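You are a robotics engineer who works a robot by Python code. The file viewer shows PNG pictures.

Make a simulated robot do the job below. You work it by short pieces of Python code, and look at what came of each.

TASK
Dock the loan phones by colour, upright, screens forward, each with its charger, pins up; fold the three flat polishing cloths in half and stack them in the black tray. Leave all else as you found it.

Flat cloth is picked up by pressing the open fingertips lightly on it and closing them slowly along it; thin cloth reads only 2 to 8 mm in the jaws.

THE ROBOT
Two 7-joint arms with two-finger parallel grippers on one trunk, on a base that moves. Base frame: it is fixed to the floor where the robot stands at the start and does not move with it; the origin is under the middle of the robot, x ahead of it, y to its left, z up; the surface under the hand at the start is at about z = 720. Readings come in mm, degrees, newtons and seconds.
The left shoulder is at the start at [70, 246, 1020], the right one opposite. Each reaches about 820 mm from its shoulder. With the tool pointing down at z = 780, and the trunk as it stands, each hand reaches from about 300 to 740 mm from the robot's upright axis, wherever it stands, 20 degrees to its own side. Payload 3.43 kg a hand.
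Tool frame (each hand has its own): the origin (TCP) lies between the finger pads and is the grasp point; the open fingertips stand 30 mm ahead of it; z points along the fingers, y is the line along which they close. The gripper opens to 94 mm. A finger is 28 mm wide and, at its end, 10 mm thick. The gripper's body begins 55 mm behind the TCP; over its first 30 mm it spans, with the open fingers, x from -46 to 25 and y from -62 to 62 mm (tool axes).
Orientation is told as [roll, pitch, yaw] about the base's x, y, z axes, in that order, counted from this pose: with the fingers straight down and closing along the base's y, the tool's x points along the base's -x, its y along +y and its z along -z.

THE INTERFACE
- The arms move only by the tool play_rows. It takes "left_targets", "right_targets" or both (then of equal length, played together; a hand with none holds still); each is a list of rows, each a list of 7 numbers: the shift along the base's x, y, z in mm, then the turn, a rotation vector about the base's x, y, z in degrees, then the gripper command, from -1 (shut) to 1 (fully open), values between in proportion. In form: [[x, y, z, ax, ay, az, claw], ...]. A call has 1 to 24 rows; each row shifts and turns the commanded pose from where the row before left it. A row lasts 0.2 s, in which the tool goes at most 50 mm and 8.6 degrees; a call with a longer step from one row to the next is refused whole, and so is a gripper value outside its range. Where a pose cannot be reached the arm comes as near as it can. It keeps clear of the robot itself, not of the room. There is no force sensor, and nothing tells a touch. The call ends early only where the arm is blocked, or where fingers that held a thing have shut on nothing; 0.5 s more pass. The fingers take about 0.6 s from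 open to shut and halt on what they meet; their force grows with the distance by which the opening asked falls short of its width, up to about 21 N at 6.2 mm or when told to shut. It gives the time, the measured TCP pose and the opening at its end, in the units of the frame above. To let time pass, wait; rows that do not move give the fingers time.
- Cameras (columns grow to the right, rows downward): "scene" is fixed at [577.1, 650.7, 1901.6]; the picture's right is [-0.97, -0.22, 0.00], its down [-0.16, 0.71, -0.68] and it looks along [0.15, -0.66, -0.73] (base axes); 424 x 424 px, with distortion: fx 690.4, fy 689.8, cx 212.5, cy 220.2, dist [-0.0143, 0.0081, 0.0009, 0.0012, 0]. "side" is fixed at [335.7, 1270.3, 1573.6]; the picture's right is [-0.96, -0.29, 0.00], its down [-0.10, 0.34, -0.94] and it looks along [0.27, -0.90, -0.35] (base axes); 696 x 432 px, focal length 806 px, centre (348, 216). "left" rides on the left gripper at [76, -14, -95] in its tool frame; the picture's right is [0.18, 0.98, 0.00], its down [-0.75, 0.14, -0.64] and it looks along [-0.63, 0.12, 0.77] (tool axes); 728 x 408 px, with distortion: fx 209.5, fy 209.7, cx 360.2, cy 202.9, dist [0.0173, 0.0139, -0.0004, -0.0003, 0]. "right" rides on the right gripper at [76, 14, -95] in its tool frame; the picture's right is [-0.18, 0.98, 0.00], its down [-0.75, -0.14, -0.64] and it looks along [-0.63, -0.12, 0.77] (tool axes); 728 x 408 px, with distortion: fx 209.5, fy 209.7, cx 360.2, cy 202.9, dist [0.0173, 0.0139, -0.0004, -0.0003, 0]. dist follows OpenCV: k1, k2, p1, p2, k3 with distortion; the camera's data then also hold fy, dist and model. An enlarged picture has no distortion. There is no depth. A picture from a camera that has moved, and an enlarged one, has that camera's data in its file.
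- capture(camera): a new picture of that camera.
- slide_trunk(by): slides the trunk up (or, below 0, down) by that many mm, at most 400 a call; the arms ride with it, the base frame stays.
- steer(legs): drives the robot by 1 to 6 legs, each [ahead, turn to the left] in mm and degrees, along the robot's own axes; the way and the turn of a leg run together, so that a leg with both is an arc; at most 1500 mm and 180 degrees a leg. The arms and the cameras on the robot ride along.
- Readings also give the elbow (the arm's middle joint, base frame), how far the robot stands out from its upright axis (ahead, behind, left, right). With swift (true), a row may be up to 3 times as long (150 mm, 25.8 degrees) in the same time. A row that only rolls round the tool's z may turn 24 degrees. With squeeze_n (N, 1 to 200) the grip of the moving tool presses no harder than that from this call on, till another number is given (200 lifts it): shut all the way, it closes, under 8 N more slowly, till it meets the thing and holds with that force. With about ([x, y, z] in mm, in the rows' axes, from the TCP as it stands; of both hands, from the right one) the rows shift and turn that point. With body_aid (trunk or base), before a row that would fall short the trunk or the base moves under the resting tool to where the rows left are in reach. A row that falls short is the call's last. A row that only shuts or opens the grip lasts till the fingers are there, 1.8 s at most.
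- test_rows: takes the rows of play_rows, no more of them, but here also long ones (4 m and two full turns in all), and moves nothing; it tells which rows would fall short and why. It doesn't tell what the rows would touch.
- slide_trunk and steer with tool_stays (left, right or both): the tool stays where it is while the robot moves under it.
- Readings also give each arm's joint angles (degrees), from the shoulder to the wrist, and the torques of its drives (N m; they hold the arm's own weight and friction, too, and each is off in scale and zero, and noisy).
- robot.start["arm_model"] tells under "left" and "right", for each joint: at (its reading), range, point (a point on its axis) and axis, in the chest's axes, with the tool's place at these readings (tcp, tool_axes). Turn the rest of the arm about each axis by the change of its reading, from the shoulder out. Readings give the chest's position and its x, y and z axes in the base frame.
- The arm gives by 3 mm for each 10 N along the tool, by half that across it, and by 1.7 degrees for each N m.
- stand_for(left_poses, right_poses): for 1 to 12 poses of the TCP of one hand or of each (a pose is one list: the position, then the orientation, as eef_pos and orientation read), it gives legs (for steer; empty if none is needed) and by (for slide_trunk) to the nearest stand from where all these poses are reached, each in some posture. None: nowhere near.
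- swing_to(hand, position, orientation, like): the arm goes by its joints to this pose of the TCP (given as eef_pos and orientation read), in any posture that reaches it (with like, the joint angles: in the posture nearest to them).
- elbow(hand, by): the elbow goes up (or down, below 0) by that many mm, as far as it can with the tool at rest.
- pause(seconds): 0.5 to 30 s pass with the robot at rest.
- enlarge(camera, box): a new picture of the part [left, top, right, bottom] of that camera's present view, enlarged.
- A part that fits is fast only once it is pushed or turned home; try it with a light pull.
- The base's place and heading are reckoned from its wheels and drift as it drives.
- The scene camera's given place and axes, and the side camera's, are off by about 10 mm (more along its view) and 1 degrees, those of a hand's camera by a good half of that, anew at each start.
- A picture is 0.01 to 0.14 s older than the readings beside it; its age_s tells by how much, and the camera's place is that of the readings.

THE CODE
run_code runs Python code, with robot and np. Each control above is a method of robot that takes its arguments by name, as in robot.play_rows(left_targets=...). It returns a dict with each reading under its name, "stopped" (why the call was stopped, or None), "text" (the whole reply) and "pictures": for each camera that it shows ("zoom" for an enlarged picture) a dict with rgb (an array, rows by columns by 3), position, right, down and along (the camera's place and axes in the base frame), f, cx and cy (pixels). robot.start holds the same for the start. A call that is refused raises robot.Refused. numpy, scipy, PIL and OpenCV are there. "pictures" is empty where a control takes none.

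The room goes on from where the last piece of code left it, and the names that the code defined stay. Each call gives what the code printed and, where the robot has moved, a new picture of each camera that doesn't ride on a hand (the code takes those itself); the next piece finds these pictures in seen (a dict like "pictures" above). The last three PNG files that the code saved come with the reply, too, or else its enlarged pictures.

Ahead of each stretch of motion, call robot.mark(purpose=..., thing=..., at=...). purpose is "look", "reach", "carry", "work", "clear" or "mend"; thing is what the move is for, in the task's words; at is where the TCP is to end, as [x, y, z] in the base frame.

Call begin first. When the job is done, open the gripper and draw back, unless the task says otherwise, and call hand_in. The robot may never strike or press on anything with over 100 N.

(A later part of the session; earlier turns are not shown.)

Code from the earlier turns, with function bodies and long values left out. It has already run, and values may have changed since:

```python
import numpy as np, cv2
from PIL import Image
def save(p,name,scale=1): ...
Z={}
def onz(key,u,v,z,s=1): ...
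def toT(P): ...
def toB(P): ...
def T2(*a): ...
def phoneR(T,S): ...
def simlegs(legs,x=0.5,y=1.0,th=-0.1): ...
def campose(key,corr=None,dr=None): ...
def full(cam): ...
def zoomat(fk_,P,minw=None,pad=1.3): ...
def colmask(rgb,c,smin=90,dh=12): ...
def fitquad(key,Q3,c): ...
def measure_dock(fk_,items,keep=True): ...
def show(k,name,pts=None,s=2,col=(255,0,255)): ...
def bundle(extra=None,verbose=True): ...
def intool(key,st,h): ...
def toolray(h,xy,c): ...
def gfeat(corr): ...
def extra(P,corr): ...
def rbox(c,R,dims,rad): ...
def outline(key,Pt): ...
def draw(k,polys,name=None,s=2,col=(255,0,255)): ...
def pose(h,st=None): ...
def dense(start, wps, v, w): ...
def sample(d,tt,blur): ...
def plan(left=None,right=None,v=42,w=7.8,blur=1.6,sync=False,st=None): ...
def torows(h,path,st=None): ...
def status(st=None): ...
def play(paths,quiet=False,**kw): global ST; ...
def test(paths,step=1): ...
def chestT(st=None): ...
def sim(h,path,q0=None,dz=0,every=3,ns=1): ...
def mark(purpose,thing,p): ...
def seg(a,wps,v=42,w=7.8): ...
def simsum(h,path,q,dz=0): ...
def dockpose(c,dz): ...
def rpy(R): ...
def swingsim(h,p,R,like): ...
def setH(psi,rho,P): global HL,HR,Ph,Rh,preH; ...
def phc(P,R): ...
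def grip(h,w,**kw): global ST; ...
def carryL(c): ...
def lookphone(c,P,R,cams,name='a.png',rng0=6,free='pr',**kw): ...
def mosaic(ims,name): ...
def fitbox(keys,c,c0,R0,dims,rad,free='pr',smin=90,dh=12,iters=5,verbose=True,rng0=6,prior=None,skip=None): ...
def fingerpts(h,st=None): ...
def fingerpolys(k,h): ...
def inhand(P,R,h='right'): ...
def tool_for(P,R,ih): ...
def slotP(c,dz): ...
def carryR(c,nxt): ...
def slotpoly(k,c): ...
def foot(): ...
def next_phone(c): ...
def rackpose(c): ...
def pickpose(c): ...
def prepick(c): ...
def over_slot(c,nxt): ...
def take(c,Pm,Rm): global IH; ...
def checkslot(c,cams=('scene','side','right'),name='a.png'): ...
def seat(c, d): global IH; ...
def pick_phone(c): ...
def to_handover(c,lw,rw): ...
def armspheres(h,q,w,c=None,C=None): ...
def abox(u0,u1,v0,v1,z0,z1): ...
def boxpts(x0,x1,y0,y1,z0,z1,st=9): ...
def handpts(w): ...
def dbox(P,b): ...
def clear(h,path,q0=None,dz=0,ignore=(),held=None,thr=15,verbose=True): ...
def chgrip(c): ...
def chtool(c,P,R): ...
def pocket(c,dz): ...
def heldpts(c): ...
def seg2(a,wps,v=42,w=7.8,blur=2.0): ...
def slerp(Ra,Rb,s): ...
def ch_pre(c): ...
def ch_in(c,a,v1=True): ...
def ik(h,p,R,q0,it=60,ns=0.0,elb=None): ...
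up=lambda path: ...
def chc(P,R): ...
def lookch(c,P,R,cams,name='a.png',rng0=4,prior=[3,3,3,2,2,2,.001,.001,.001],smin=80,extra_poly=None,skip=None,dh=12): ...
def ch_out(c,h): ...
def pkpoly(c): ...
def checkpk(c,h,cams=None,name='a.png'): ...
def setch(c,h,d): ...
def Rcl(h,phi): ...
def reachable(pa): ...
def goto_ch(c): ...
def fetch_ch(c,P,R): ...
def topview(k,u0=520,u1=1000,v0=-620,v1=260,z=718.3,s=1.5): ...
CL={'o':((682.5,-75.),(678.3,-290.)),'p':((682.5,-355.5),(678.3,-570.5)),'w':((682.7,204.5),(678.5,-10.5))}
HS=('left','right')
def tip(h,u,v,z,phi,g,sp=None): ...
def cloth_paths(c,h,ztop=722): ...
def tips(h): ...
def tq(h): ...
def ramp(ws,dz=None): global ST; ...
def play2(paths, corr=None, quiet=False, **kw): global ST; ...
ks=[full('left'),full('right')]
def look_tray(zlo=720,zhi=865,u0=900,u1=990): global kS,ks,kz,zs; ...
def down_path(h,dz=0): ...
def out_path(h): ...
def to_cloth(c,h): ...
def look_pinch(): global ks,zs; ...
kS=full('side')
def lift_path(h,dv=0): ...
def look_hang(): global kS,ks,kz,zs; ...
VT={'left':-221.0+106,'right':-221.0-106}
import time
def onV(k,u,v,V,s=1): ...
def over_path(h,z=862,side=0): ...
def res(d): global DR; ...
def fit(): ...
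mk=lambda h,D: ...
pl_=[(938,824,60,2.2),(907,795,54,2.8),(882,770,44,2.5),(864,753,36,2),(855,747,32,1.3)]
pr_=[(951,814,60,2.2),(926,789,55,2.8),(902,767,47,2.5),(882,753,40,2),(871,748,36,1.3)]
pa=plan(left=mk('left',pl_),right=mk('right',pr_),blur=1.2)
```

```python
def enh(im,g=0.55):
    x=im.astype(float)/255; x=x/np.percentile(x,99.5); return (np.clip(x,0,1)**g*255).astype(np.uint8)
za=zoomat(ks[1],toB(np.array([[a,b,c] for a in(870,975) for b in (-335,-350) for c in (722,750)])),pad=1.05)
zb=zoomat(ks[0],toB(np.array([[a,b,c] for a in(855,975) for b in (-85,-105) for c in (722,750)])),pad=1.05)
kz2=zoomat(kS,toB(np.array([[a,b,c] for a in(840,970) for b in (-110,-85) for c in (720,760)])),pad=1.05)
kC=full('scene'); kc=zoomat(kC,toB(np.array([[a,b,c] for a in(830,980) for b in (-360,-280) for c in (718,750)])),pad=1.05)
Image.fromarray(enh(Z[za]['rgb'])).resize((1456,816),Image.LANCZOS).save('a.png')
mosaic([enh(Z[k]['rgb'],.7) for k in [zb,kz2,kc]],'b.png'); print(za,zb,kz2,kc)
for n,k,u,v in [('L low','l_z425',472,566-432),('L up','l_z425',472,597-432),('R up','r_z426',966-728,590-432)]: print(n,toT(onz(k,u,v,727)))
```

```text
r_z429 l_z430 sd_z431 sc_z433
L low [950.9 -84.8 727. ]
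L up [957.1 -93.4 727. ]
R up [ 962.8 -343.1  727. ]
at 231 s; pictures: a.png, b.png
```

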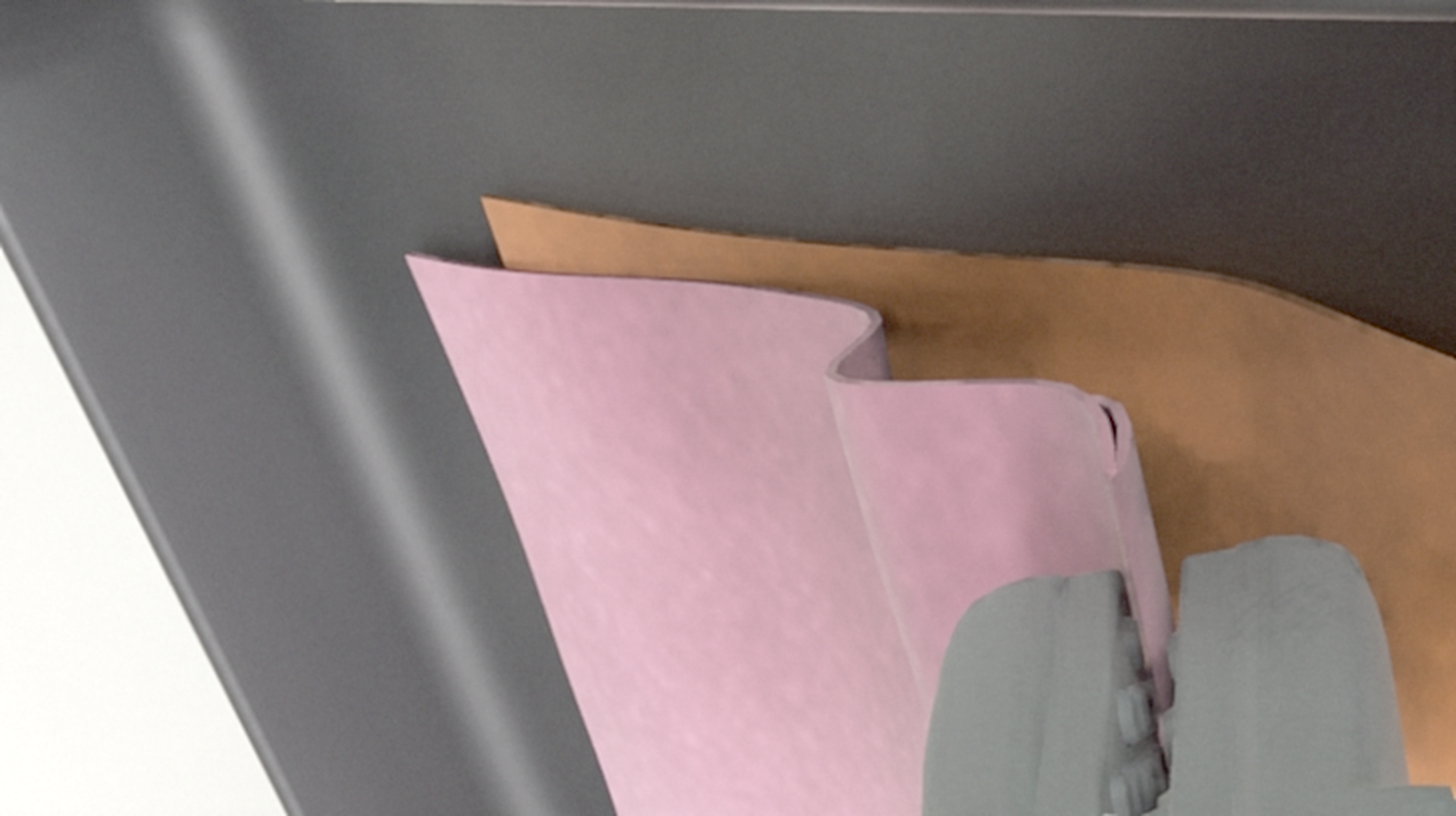

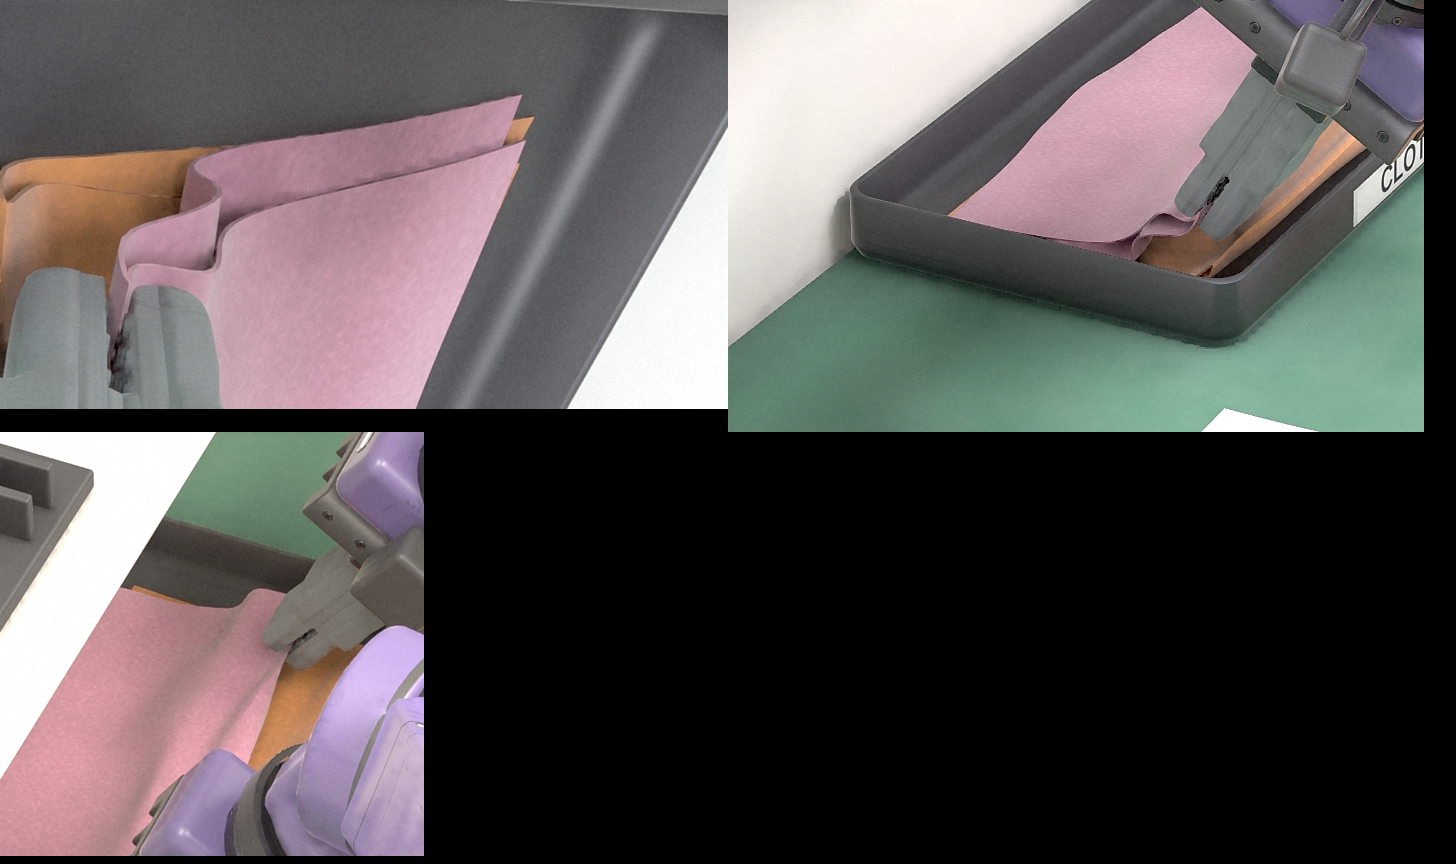

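```python
pa=plan(left=[tip('left',848,VT['left'],751,25,0,-3)],right=[tip('right',858,VT['right'],755,25,0,-3)],blur=1.0)
for h in HS: clear(h,pa[h],thr=30)
mark('carry','pink polishing cloth',pa['right'][-1][0])
ok=reachable(pa) and play2(pa)
def look_edges():
    global ks,kS,za,zb,kz2,kc
    ks=[full('left'),full('right')]; kS=full('side'); kC=full('scene')
    za=zoomat(ks[1],toB(np.array([[a,b,c] for a in(835,975) for b in (-335,-350) for c in (722,750)])),pad=1.05)
    zb=zoomat(ks[0],toB(np.array([[a,b,c] for a in(835,975) for b in (-85,-105) for c in (722,750)])),pad=1.05)
    kz2=zoomat(kS,toB(np.array([[a,b,c] for a in(825,985) for b in (-360,-75) for c in (720,750)])),pad=1.0)
    kc=zoomat(kC,toB(np.array([[a,b,c] for a in(825,985) for b in (-365,-70) for c in (718,750)])),pad=1.0)
    mosaic([enh(Z[k]['rgb'],.7) for k in [zb,za,kz2,kc]],'a.png'); print(zb,za,kz2,kc)
look_edges()
```

```text
left 4 rows; min [104.  14.  49.  84. -96. -57.   1.] max [105.  14.  52.  87. -83. -54.  11.] dq 4.0 err 0.0
     close: [('trayF', 'hand', 11, 3), ('tray0', 'hand', 22, 0), ('table', 'hand', 26, 0)]
  right 4 rows; min [ 80.  38.  80.  90.  26.  69. 130.] max [ 81.  39.  84.  95.  39.  77. 143.] dq 5.0 err 0.0
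     close: [('trayF', 'hand', 21, 0), ('tray0', 'hand', 22, 0), ('table', 'hand', 25, 0), ('trayR', 'hand', 27, 2)]
left 4 rows; error [ 0.5  0.5 -0.3] [-0.1, -0.0, 0.04]
right 4 rows; error [0.4 0.5 0.5] [-0.1, 0.2, -0.16]
left [ 835.9 -114.5  777.9] z [0.423, -0.001, -0.906] y [0.906, 0.001, 0.423] w 2.1 q [105, 14, 52, 84, -83, -56, 0] elb [ 577.  117. 1116.]
right [ 845.7 -326.5  782.7] z [0.419, -0.003, -0.908] y [-0.908, 0.002, -0.419] w 2.1 q [84, 37, 81, 90, 41, 76, 131] elb [ 553. -575. 1031.]
t 232.1 chest z 1061.9 stopped None
l_z439 r_z438 sd_z440 sc_z441
at 232 s; pictures: scene, side, a.png
```

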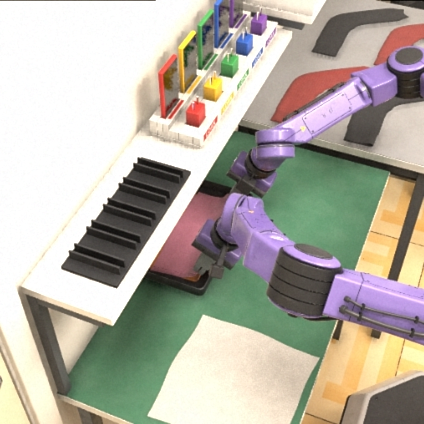

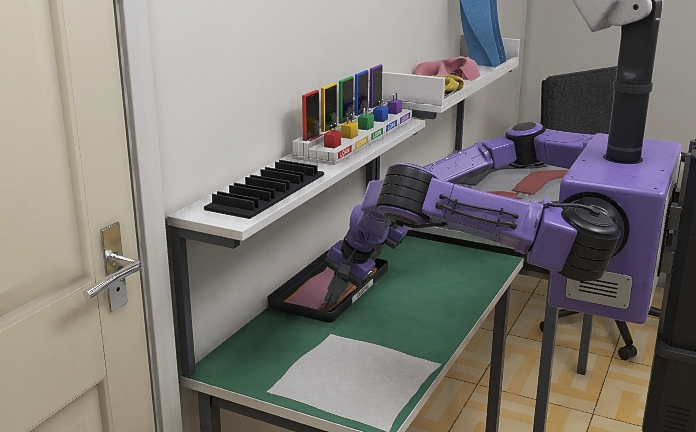

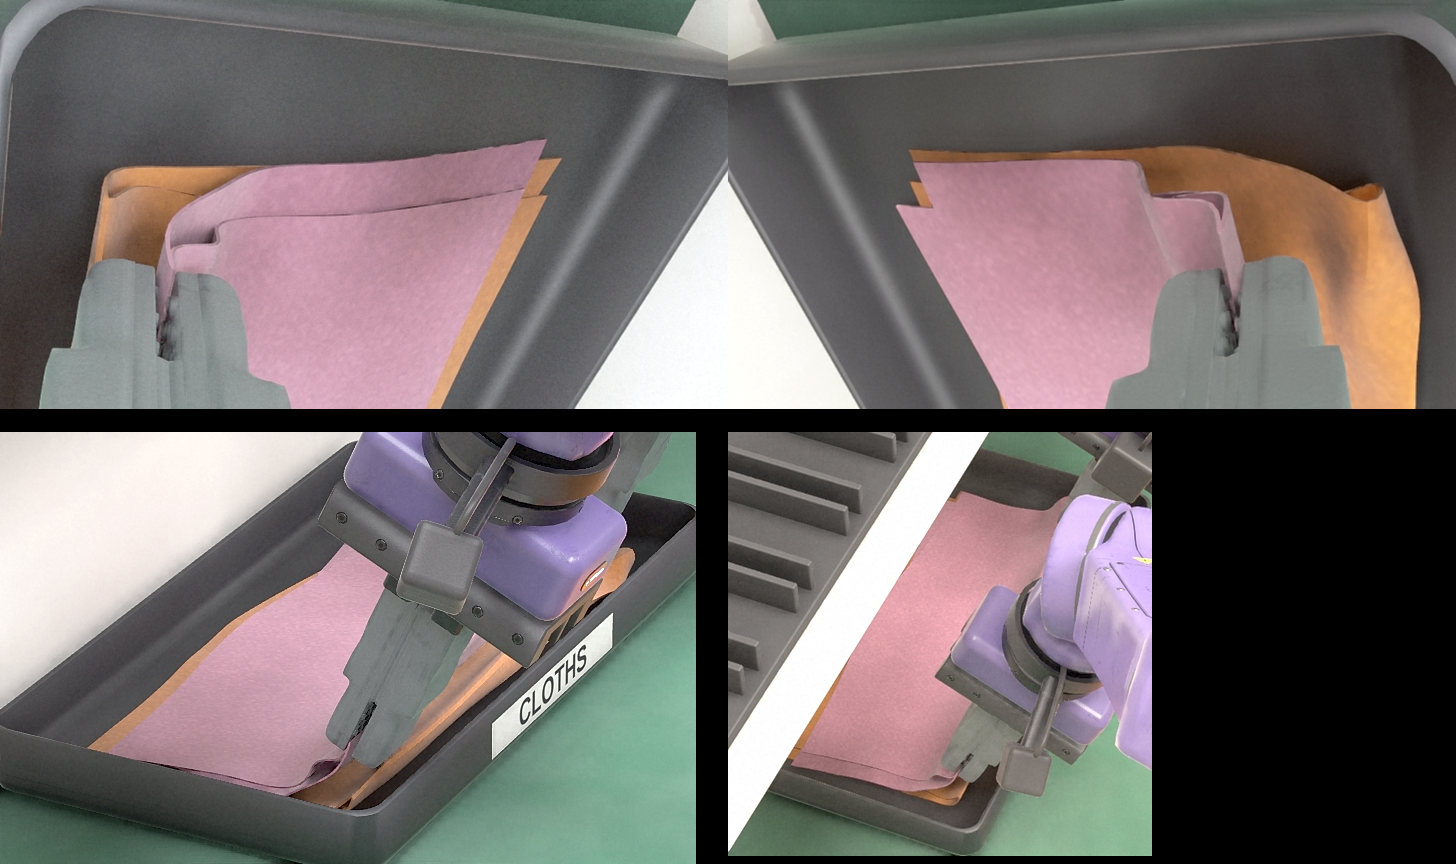

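```python
for n,k,u,v in [('L low','l_z439',545,140),('L up','l_z439',523,196),('R up','r_z438',914-728,162),('R low','r_z438',897-728,205)]: print(n,toT(onz(k,u,v,727)))
def out_path(h,w=14):
    p,R=pose(h); return [(p-R[:,2]*1+[0,0,1],R,w,-1),(p-R[:,2]*18+[0,0,4],R,w,12),(p-R[:,2]*45+[0,0,4],R,18,22)]
pa=plan(left=out_path('left'),right=out_path('right'),blur=1.0)
for h in HS: clear(h,pa[h],thr=30)
mark('clear','pink polishing cloth',pa['left'][-1][0])
ok=reachable(pa) and play2(pa)
look_edges()
```

```text
L low [950.1 -85.  727. ]
L up [951.9 -97.6 727. ]
R up [ 950.3 -345.9  727. ]
R low [ 961.7 -335.8  727. ]
  left 5 rows; min [105.  14.  52.  84. -83. -60.   0.] max [111.  17.  53.  91. -80. -56.   3.] dq 3.0 err 0.0
     close: [('trayF', 'hand', 5, 1), ('tray0', 'hand', 25, 0), ('table', 'hand', 28, 0)]
  right 5 rows; min [ 84.  37.  81.  90.  41.  76. 129.] max [ 87.  41.  84.  97.  41.  83. 131.] dq 3.0 err 0.0
     close: [('trayF', 'hand', 16, 1), ('shelf', 'wrist', 22, 4), ('trayR', 'hand', 28, 0), ('tray0', 'hand', 30, 0)]
left 5 rows; error [-0.5  0.2 -0.2] [-0.1, -0.0, 0.0]
right 5 rows; error [-0.5 -1.  -0.3] [0.1, -0.1, 0.1]
left [ 816.3 -114.3  822.5] z [0.423, -0.003, -0.906] y [0.906, 0.002, 0.423] w 17.9 q [111, 17, 53, 92, -80, -60, 3] elb [ 567.  133. 1148.]
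right [ 826.4 -327.4  827.2] z [0.421, -0.0, -0.907] y [-0.907, 0.001, -0.421] w 17.9 q [89, 41, 82, 98, 42, 81, 131] elb [ 546. -590. 1053.]
t 234.3 chest z 1062.1 stopped None
l_z447 r_z446 sd_z448 sc_z449
at 234 s; pictures: scene, side, a.png
```

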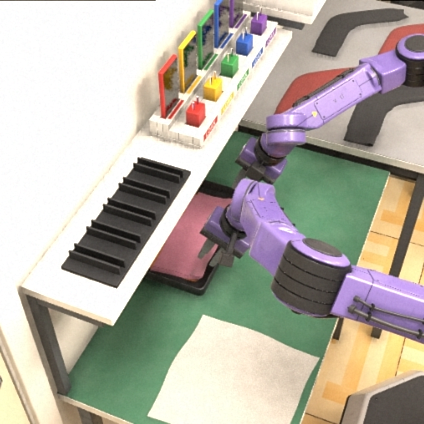

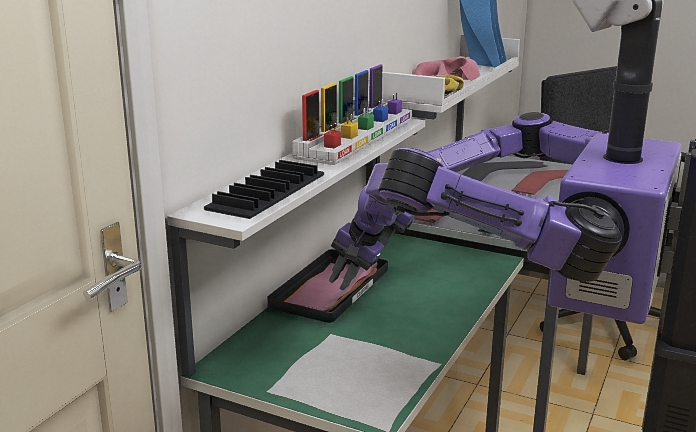

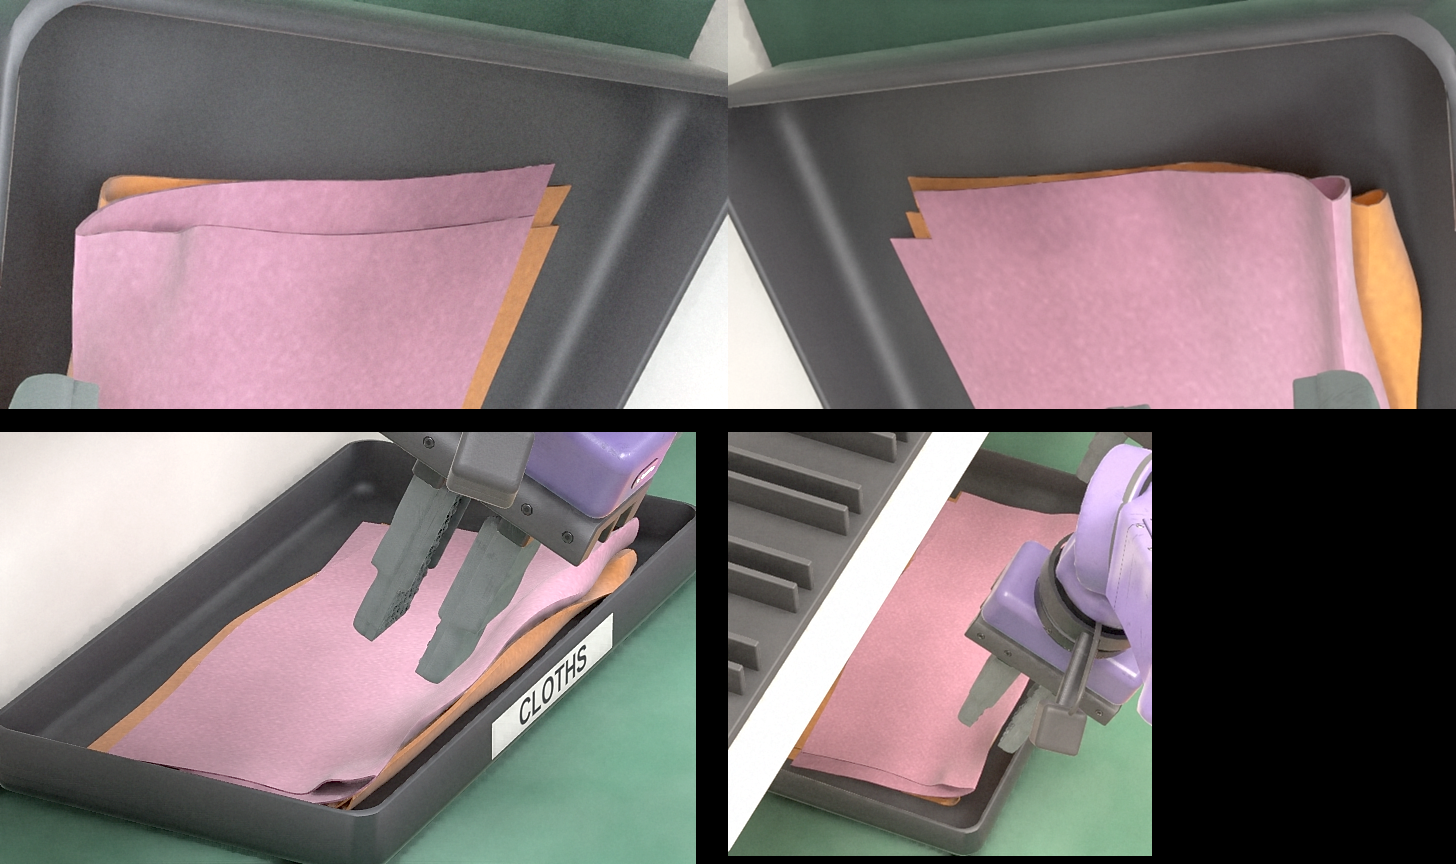

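```python
CL['w']=((681.5,205.0),(674.0,-8.0))
def to_hover(c,h,z=738):
    u,v=CL[c][HS.index(h)]
    return [tip(h,u+30,v-25,790,5,50,40),tip(h,u,v,755,0,50,22),tip(h,u,v,z,0,50,12)]
pa=plan(left=to_hover('w','left'),right=to_hover('w','right'),blur=1.6)
for h in HS: clear(h,pa[h],thr=30)
mark('reach','white polishing cloth',pa['left'][-1][0])
ok=reachable(pa) and play2(pa)
ks=[full('left'),full('right')]
Image.fromarray(np.vstack([Z[k]['rgb'] for k in ks]).astype(np.uint8)).resize((1092,1224),Image.LANCZOS).save('a.png'); print(ks)
kS=full('side'); kz=zoomat(kS,toB(np.array([[a,b,c] for a in(820,990) for b in (-370,-60) for c in (718,750)])),pad=1.05); save(Z[kz],'b.png',1.5); print(kz)
```

```text
left 14 rows; min [111.  17.  39.  92. -80. -80. -38.] max [124.  71.  53. 109. -64. -60.   3.] dq 6.0 err 0.0
     close: [('table', 'hand', 20, 13)]
  right 14 rows; min [ 77. -14.  82.  61.  42.  81. 131.] max [ 89.  41.  88.  98.  48. 103. 137.] dq 7.0 err 0.0
     close: [('table', 'hand', 20, 13), ('shelf', 'wrist', 25, 0)]
left 14 rows; error [-0.6 -0.   0.2] [0.4, -0.1, -0.16]
right 14 rows; error [-0.3  0.2 -0.2] [-0.3, 0.2, -0.16]
left [680.9 205.  768.2] z [0.002, 0.007, -1.0] y [1.0, -0.003, 0.002] w 50.1 q [121, 70, 37, 107, -66, -76, -38] elb [ 405.  332. 1102.]
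right [673.7  -7.8 767.8] z [-0.004, -0.005, -1.0] y [-1.0, 0.003, 0.003] w 49.7 q [80, -14, 83, 60, 54, 98, 137] elb [ 571. -322. 1010.]
t 237.6 chest z 1061.9 stopped None
['l_f450', 'r_f451']
sd_z453
at 238 s; pictures: scene, side, a.png, b.png
```

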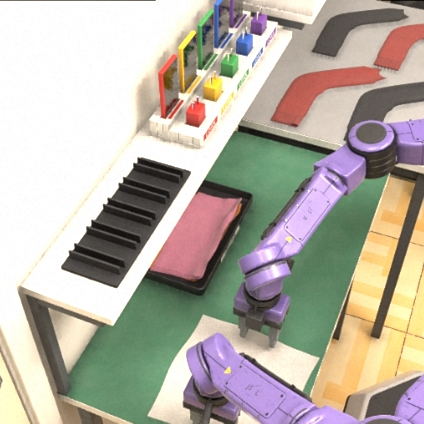

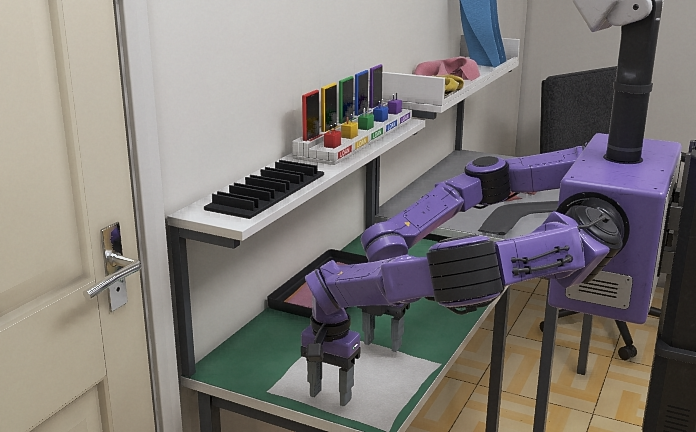

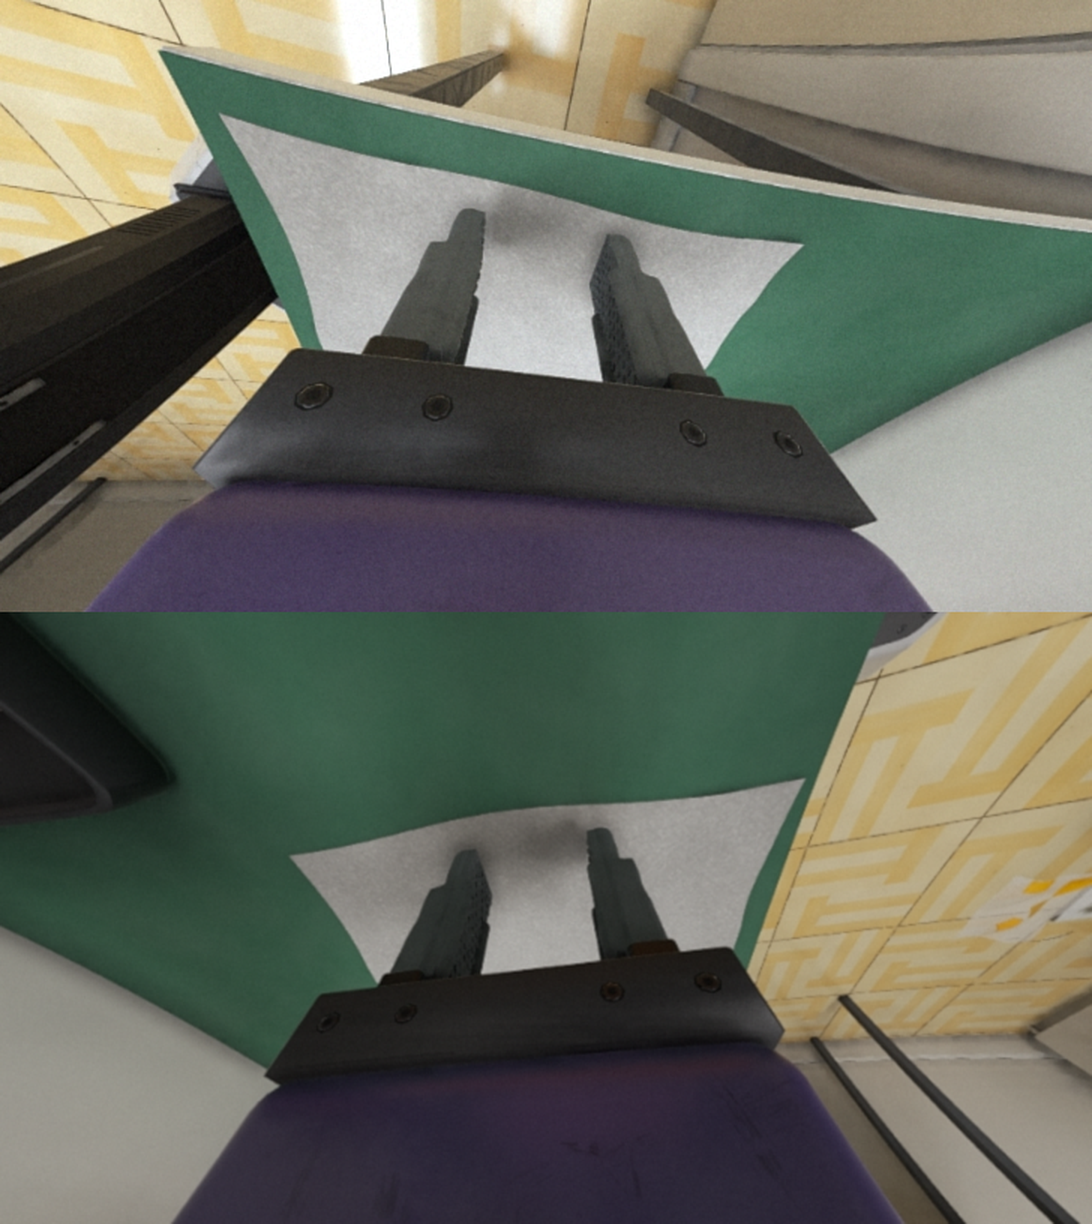

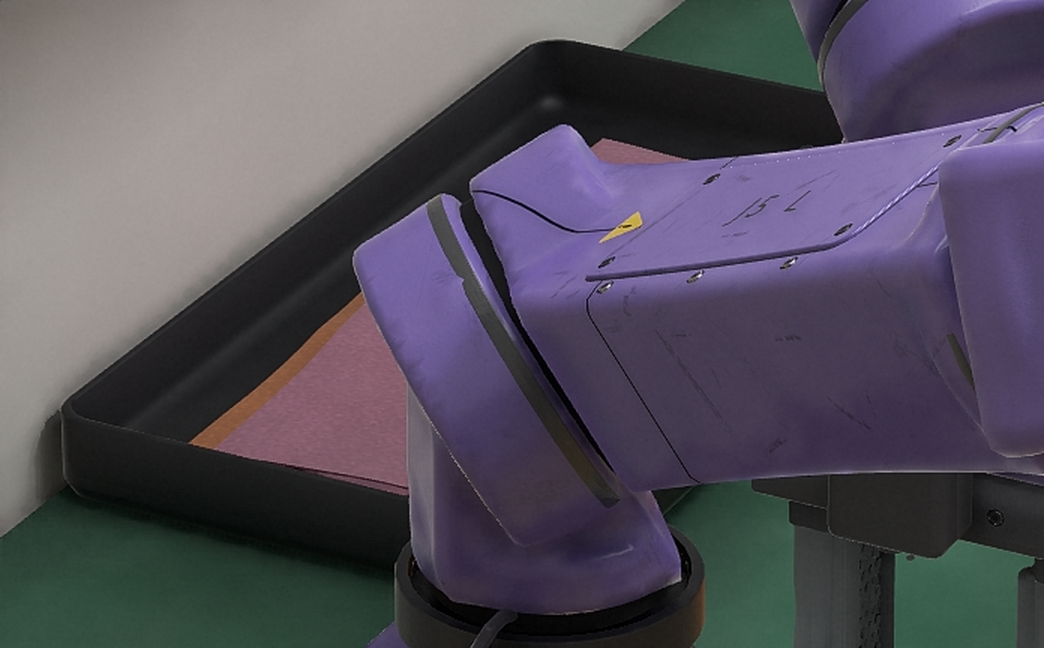

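```python
C={}
for n,k,u,v in [('nl','l_f450',219,114),('fl','l_f450',804,244),('fr','r_f451',290,856-612),('nr','r_f451',805,779-612),('eL1','l_f450',470,176),('eL2','l_f450',630,217),('eR1','r_f451',450,820-612),('eR2','r_f451',610,804-612)]:
    C[n]=toT(onz(k,u,v,721,1.5)); print(n,C[n])
print((C['nl']+C['fl'])/2,(C['nr']+C['fr'])/2)
```

```text
nl [557.1 230.5 721. ]
fl [808.1 222.9 721. ]
fr [798.7 -26.7 721. ]
nr [550.8 -19.3 721. ]
eL1 [647.  226.7 721. ]
eL2 [720.2 221.6 721. ]
eR1 [710.4 -30.8 721. ]
eR2 [634.1 -24.7 721. ]
[682.6 226.7 721. ] [674.7 -23.  721. ]
at 238 s; pictures: none, as the robot has not moved
```

```python
pa=plan(left=[tip('left',682.3,204,726,0,50,7),tip('left',682.3,204,718.0,0,50,4)],right=[tip('right',673.3,-8,726,0,50,7),tip('right',673.3,-8,718.0,0,50,4)],blur=1.2)
mark('reach','white polishing cloth',pa['left'][-1][0])
ok=reachable(pa) and play2(pa)
if ok and all(720.3<tips(h)[2]<722.5 for h in HS): ramp([44,38,32,26,20,13,6,0])
look_pinch()
```

```text
left 5 rows; error [ 0.2 -0.3  3.4] [-0.1, -0.0, 0.34]
right 5 rows; error [0.3 0.3 3.5] [0.4, -0.2, 0.34]
left [682.5 203.7 751.4] z [0.0, -0.002, -1.0] y [1.0, 0.006, 0.0] w 49.9 q [118, 68, 37, 105, -66, -72, -39] elb [ 415.  328. 1100.]
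right [673.6  -7.7 751.5] z [0.003, 0.007, -1.0] y [-1.0, -0.006, -0.003] w 49.5 q [78, -15, 83, 60, 53, 96, 137] elb [ 569. -321. 1001.]
t 238.9 chest z 1062.2 stopped None
left [683.1 203.1 721.5] w 6.2 [-5.2 -3.8 -2.7 -0.7 -0.1 -0.4  0. ]
right [671.5  -7.2 721.5] w 2.1 [-1.  -0.2 -1.  -0.5 -0.8 -0.2 -0.1]
246.9 None
left [683.1 203.1 721.5] [ 9.5 -4.8  5.5 -1.9  0.  -0.4  0.2]
right [671.5  -7.2 721.5] [12.3 -0.4  4.7 -0.9 -0.8 -0.1 -0.2]
['l_f454', 'r_f455'] ['l_z456', 'r_z457']
at 247 s; pictures: scene, side, a.png
```

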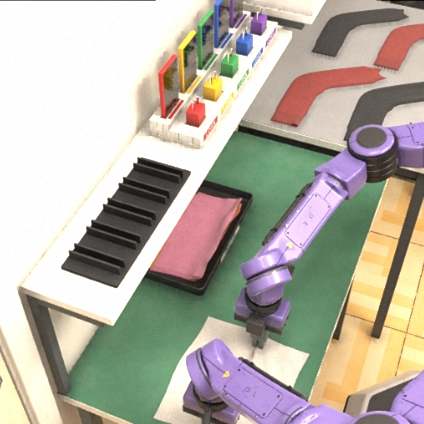

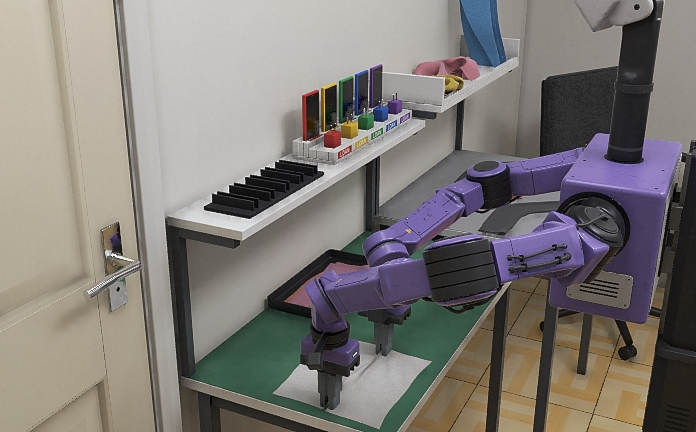

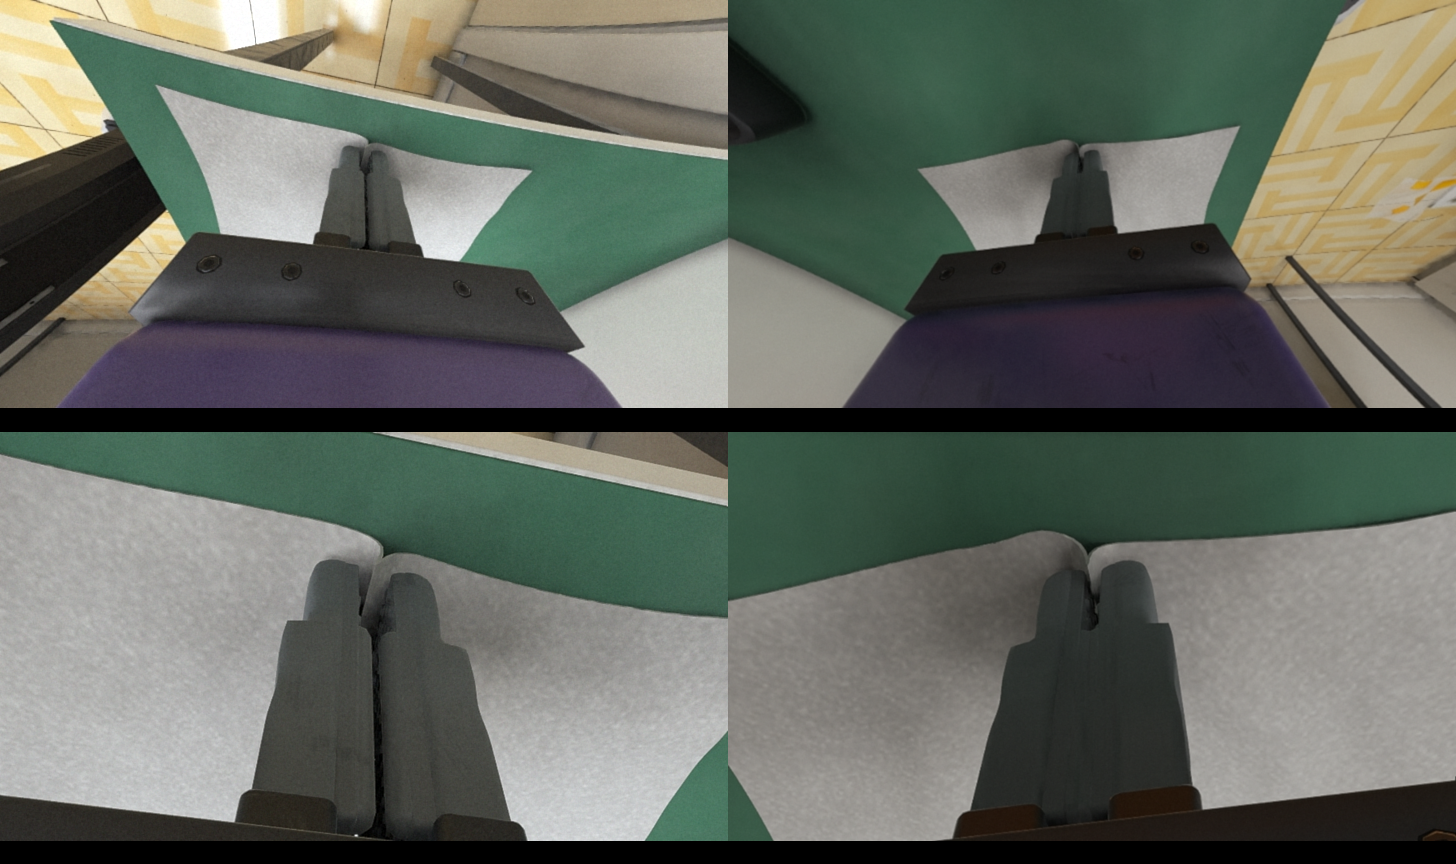

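```python
for n,k,u,v in [('nl','l_f454',156,85),('fl','l_f454',532,170),('fr','r_f455',918-728,169),('nr','r_f455',1240-728,126)]:
    p=toT(onz(k,u,v,721)); print(n,p,np.round(p-C[n],1), round(p[0]-tips('left' if n[1]=='l' else 'right')[0],1))
```

```text
nl [575.9 230.4 721. ] [18.8 -0.1  0. ] -107.2
fl [794.9 222.5 721. ] [-13.2  -0.5   0. ] 111.8
fr [786.5 -27.4 721. ] [-12.1  -0.7   0. ] 115.0
nr [571.8 -20.3 721. ] [21. -1.  0.] -99.7
at 247 s; pictures: none, as the robot has not moved
```

```python
def lift_path(h,u,v,dv=0):
    return [tip(h,u,v,760,0,0,12),tip(h,u+2,v,815,8,0,22),tip(h,u+12,v+dv,865,18,0,22)]
pa=plan(left=lift_path('left',682.5,203.5,-15),right=lift_path('right',672.5,-7.5,-15))
for h in HS: clear(h,pa[h],thr=30)
mark('work','white polishing cloth (fold in half)',pa['left'][-1][0])
cm={'left':np.array([682.3,204,718.0]),'right':np.array([673.3,-8,718.0])}
ok=reachable(pa) and play2(pa,corr={h:tips(h)-cm[h] for h in HS})
look_hang()
kC=full('scene'); kc=zoomat(kC,toB(np.array([[a,b,c] for a in(825,985) for b in (-365,-70) for c in (718,750)])),pad=1.0); save(Z[kc],'b.png',2); print(kc)
```

```text
left 10 rows; min [118.  68.  36. 105. -72. -89. -39.] max [135.  86.  47. 123. -63. -72. -28.] dq 4.0 err 0.0
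     close: [('table', 'hand', 7, 0)]
  right 10 rows; min [ 78. -15.  83.  60.  39.  96. 136.] max [ 92.  -7.  90.  81.  53. 109. 145.] dq 4.0 err 0.0
     close: [('table', 'hand', 7, 0)]
left 10 rows; error [ 1.  -0.6  0.7] [0.2, 0.6, 0.24]
right 10 rows; error [-0.3  0.2  0.6] [0.0, -0.2, 0.04]
left [686.3 187.9 894.2] z [0.299, 0.005, -0.954] y [0.954, 0.003, 0.299] w 2.1 q [140, 85, 41, 122, -70, -89, -28] elb [ 337.  353. 1080.]
right [674.9 -22.3 894.1] z [0.312, 0.0, -0.95] y [-0.95, -0.001, -0.312] w 2.1 q [97, -7, 86, 82, 46, 105, 148] elb [ 585. -356. 1092.]
t 249.5 chest z 1060.8 stopped None
['l_z460', 'r_z461'] sd_z463 [array([695.2, 188.1, 865.6]), array([684.3, -22.3, 865.6])]
sc_z465
at 251 s; pictures: scene, side, a.png, b.png
```

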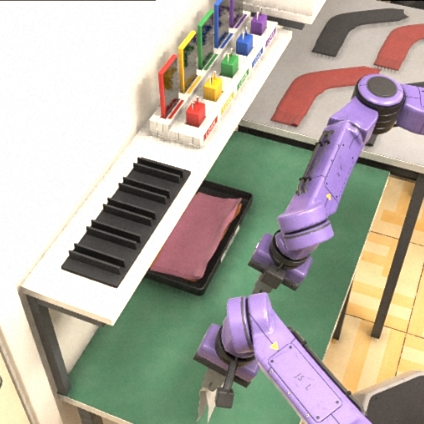

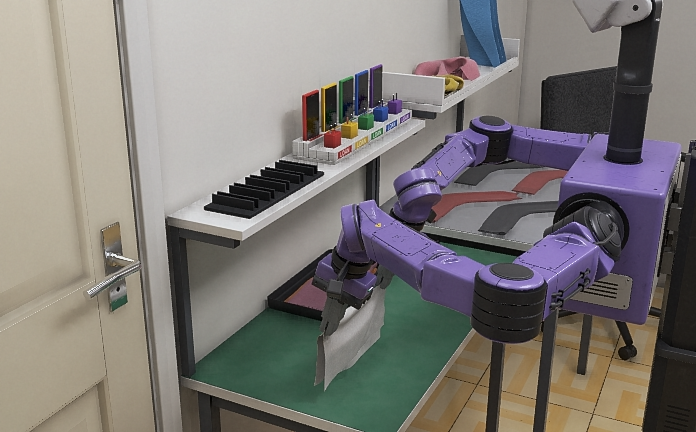

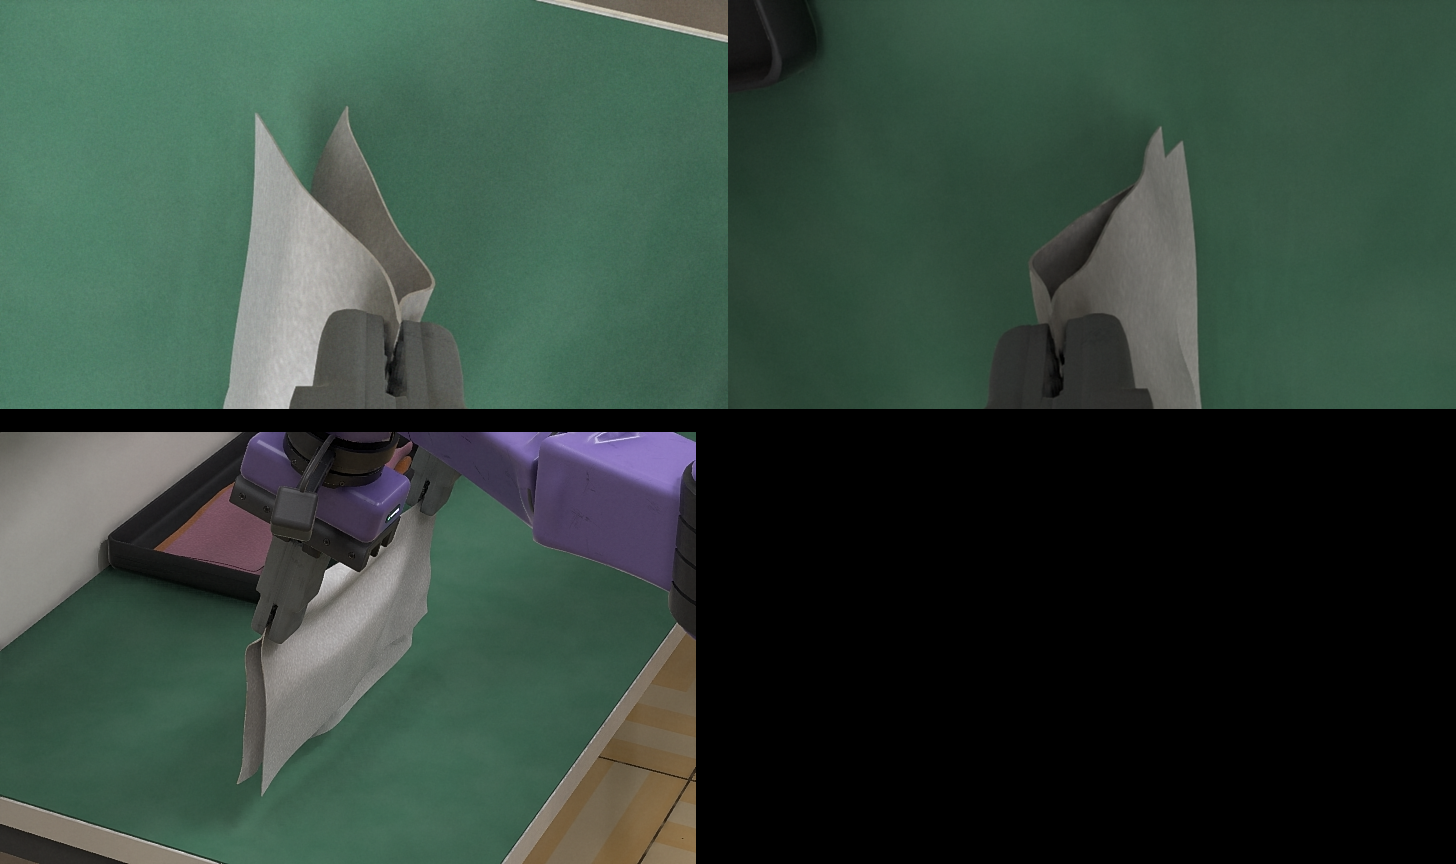

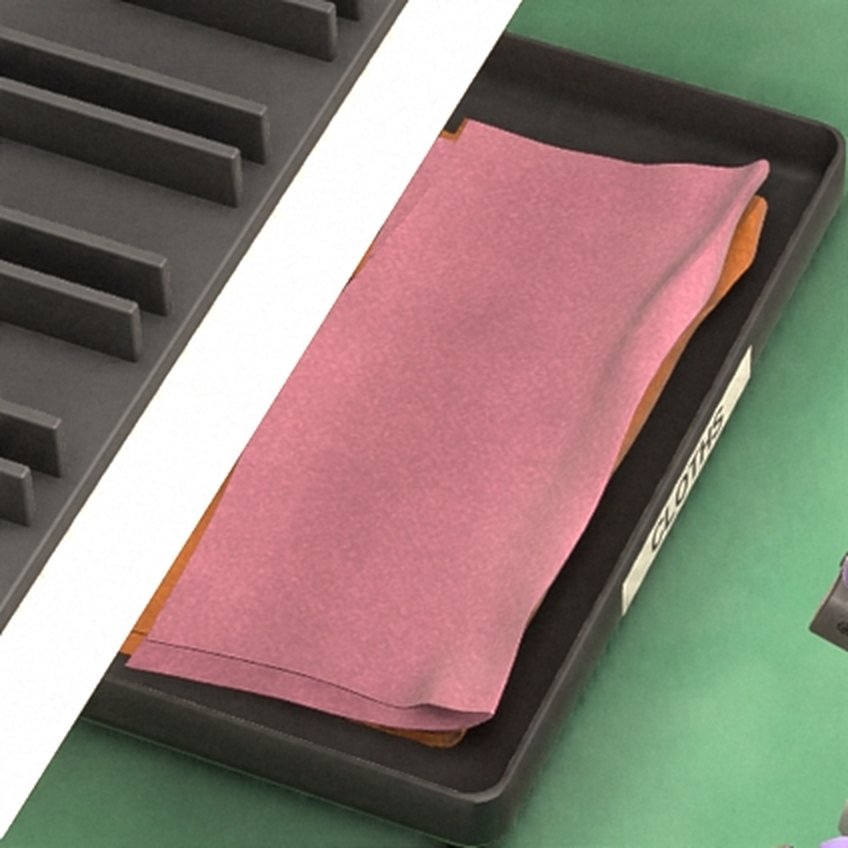

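```python
print('pink fold R',T2(('r_z446',1336-728,178,1),('sc_z465',766,162,2),('sd_z448',633,520-432,1)))
print('orange fold R',T2(('r_z446',1380-728,192,1),('sc_z465',763,200,2),('sd_z448',631,552-432,1)))
print('pink fold L',T2(('l_z447',77,230,1),('sc_z465',494,714,2),('sd_z448',375,777-432,1)))
look_hang()
kz3=zoomat(kS,toB(np.array([[a,b,c] for a in(660,710) for b in (-45,40) for c in (735,870)])),pad=1.05); save(Z[kz3],'b.png',1.5); print(kz3)
```

```text
pink fold R (array([ 844.7, -348.6,  743.4]), array([1.3, 0.3, 1.4]))
orange fold R (array([ 842.5, -342.2,  731.8]), array([1.7, 0.4, 1.3]))
pink fold L (array([836.2, -97.7, 742.6]), array([0.3, 0.6, 0.4]))
['l_z468', 'r_z469'] sd_z471 [array([695.2, 188.1, 865.6]), array([684.3, -22.3, 865.6])]
sd_z472
at 251 s; pictures: a.png, b.png
```

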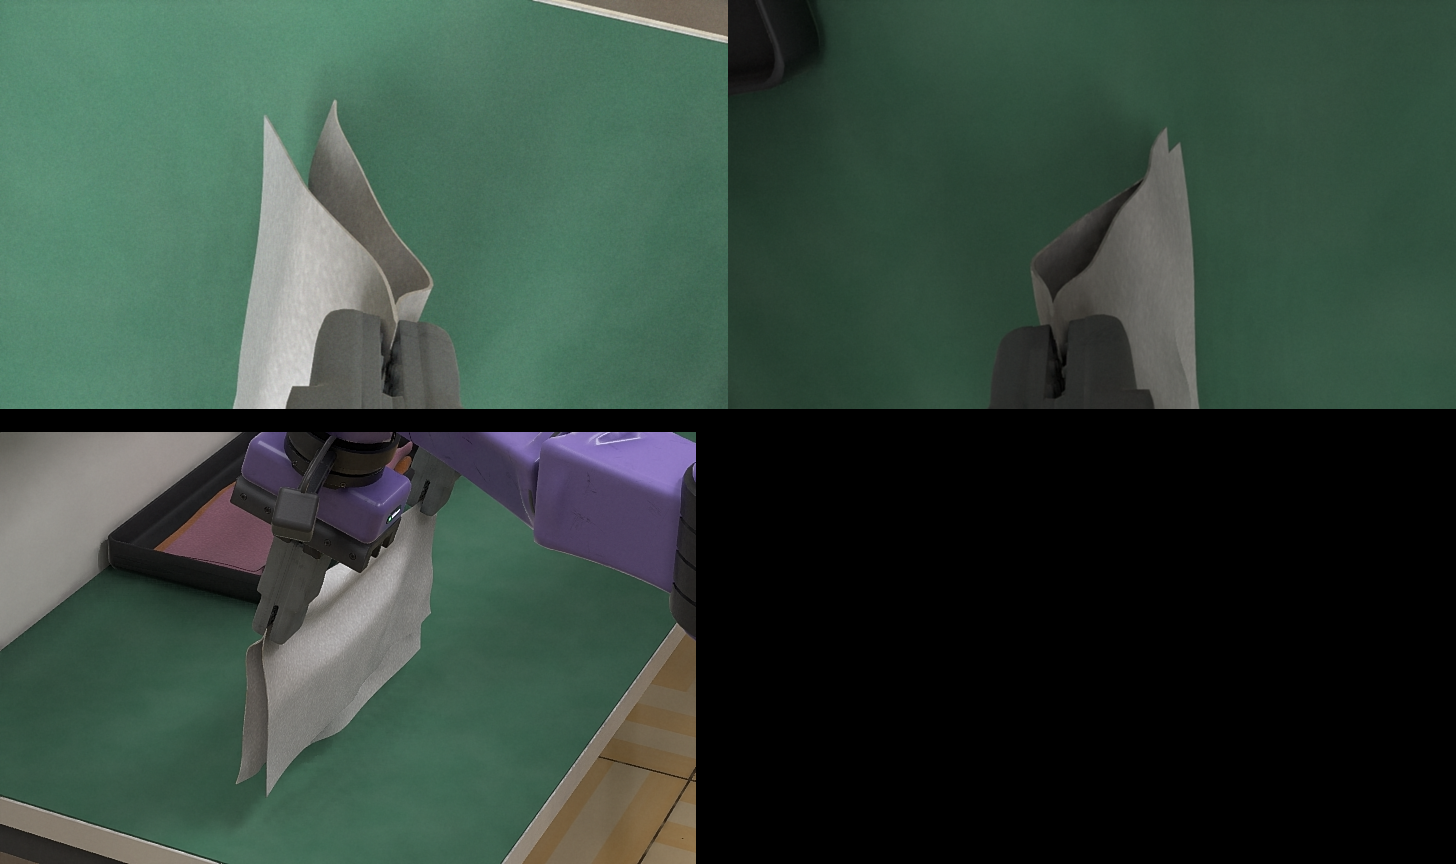

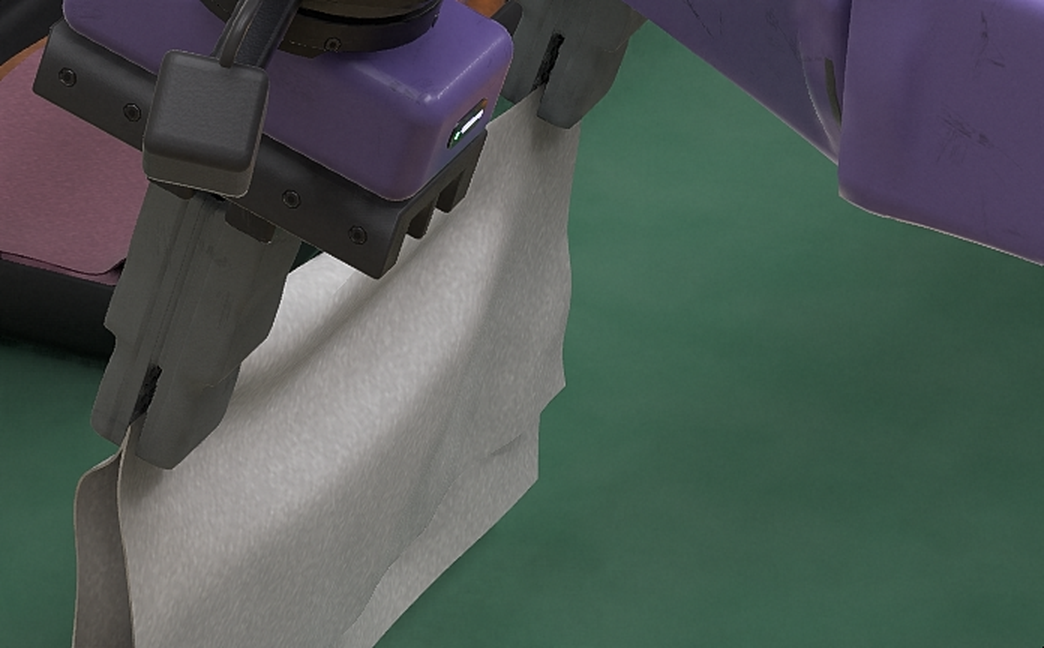

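```python
kS=full('side'); kr=full('right'); kC=full('scene')
kz3=zoomat(kS,toB(np.array([[a,b,c] for a in(660,700) for b in (-45,70) for c in (730,800)])),pad=1.05)
kz4=zoomat(kr,toB(np.array([[a,b,c] for a in(665,700) for b in (-45,0) for c in (735,820)])),pad=1.05)
def st(im):
    x=im.astype(float); lo,hi=np.percentile(x,2),np.percentile(x,99.5); return np.clip((x-lo)/(hi-lo)*255,0,255).astype(np.uint8)
Image.fromarray(st(Z[kz3]['rgb'])).resize((1044,648),Image.LANCZOS).save('a.png'); Image.fromarray(st(Z[kz4]['rgb'])).resize((1092,612),Image.LANCZOS).save('b.png'); print(kz3,kz4)
for V in (-30,-35,-40,-45): print(V,'near',onV('sd_z472',565,385,V,1.5),onV('r_z469',1180-728,143,V),'far',onV('sd_z472',538,480,V,1.5),onV('r_z469',1166-728,128,V))
print('nl',T2(('l_z468',265,116,1),('sd_z471',267,796-432,1)),'fl',T2(('l_z468',335,100,1),('sd_z471',237,783-432,1)))
```

```text
sd_z476 r_z477
-30 near [683.1 -30.  769.1] [690.2 -30.  737.7] far [690.7 -30.  737.1] [699.3 -30.  719.1]
-35 near [685.3 -35.  766.1] [685.6 -35.  755.8] far [692.9 -35.  734. ] [694.  -35.  738.6]
-40 near [687.5 -40.  763.1] [680.9 -40.  773.8] far [695.1 -40.  730.9] [688.6 -40.  758. ]
-45 near [689.6 -45.  760.1] [676.2 -45.  791.9] far [697.3 -45.  727.7] [683.3 -45.  777.5]
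nl (array([694.1, 206. , 746.6]), array([0.2, 0.2])) fl (array([711.6, 214.9, 756.6]), array([0.3, 0.3]))
at 251 s; pictures: a.png, b.png
```

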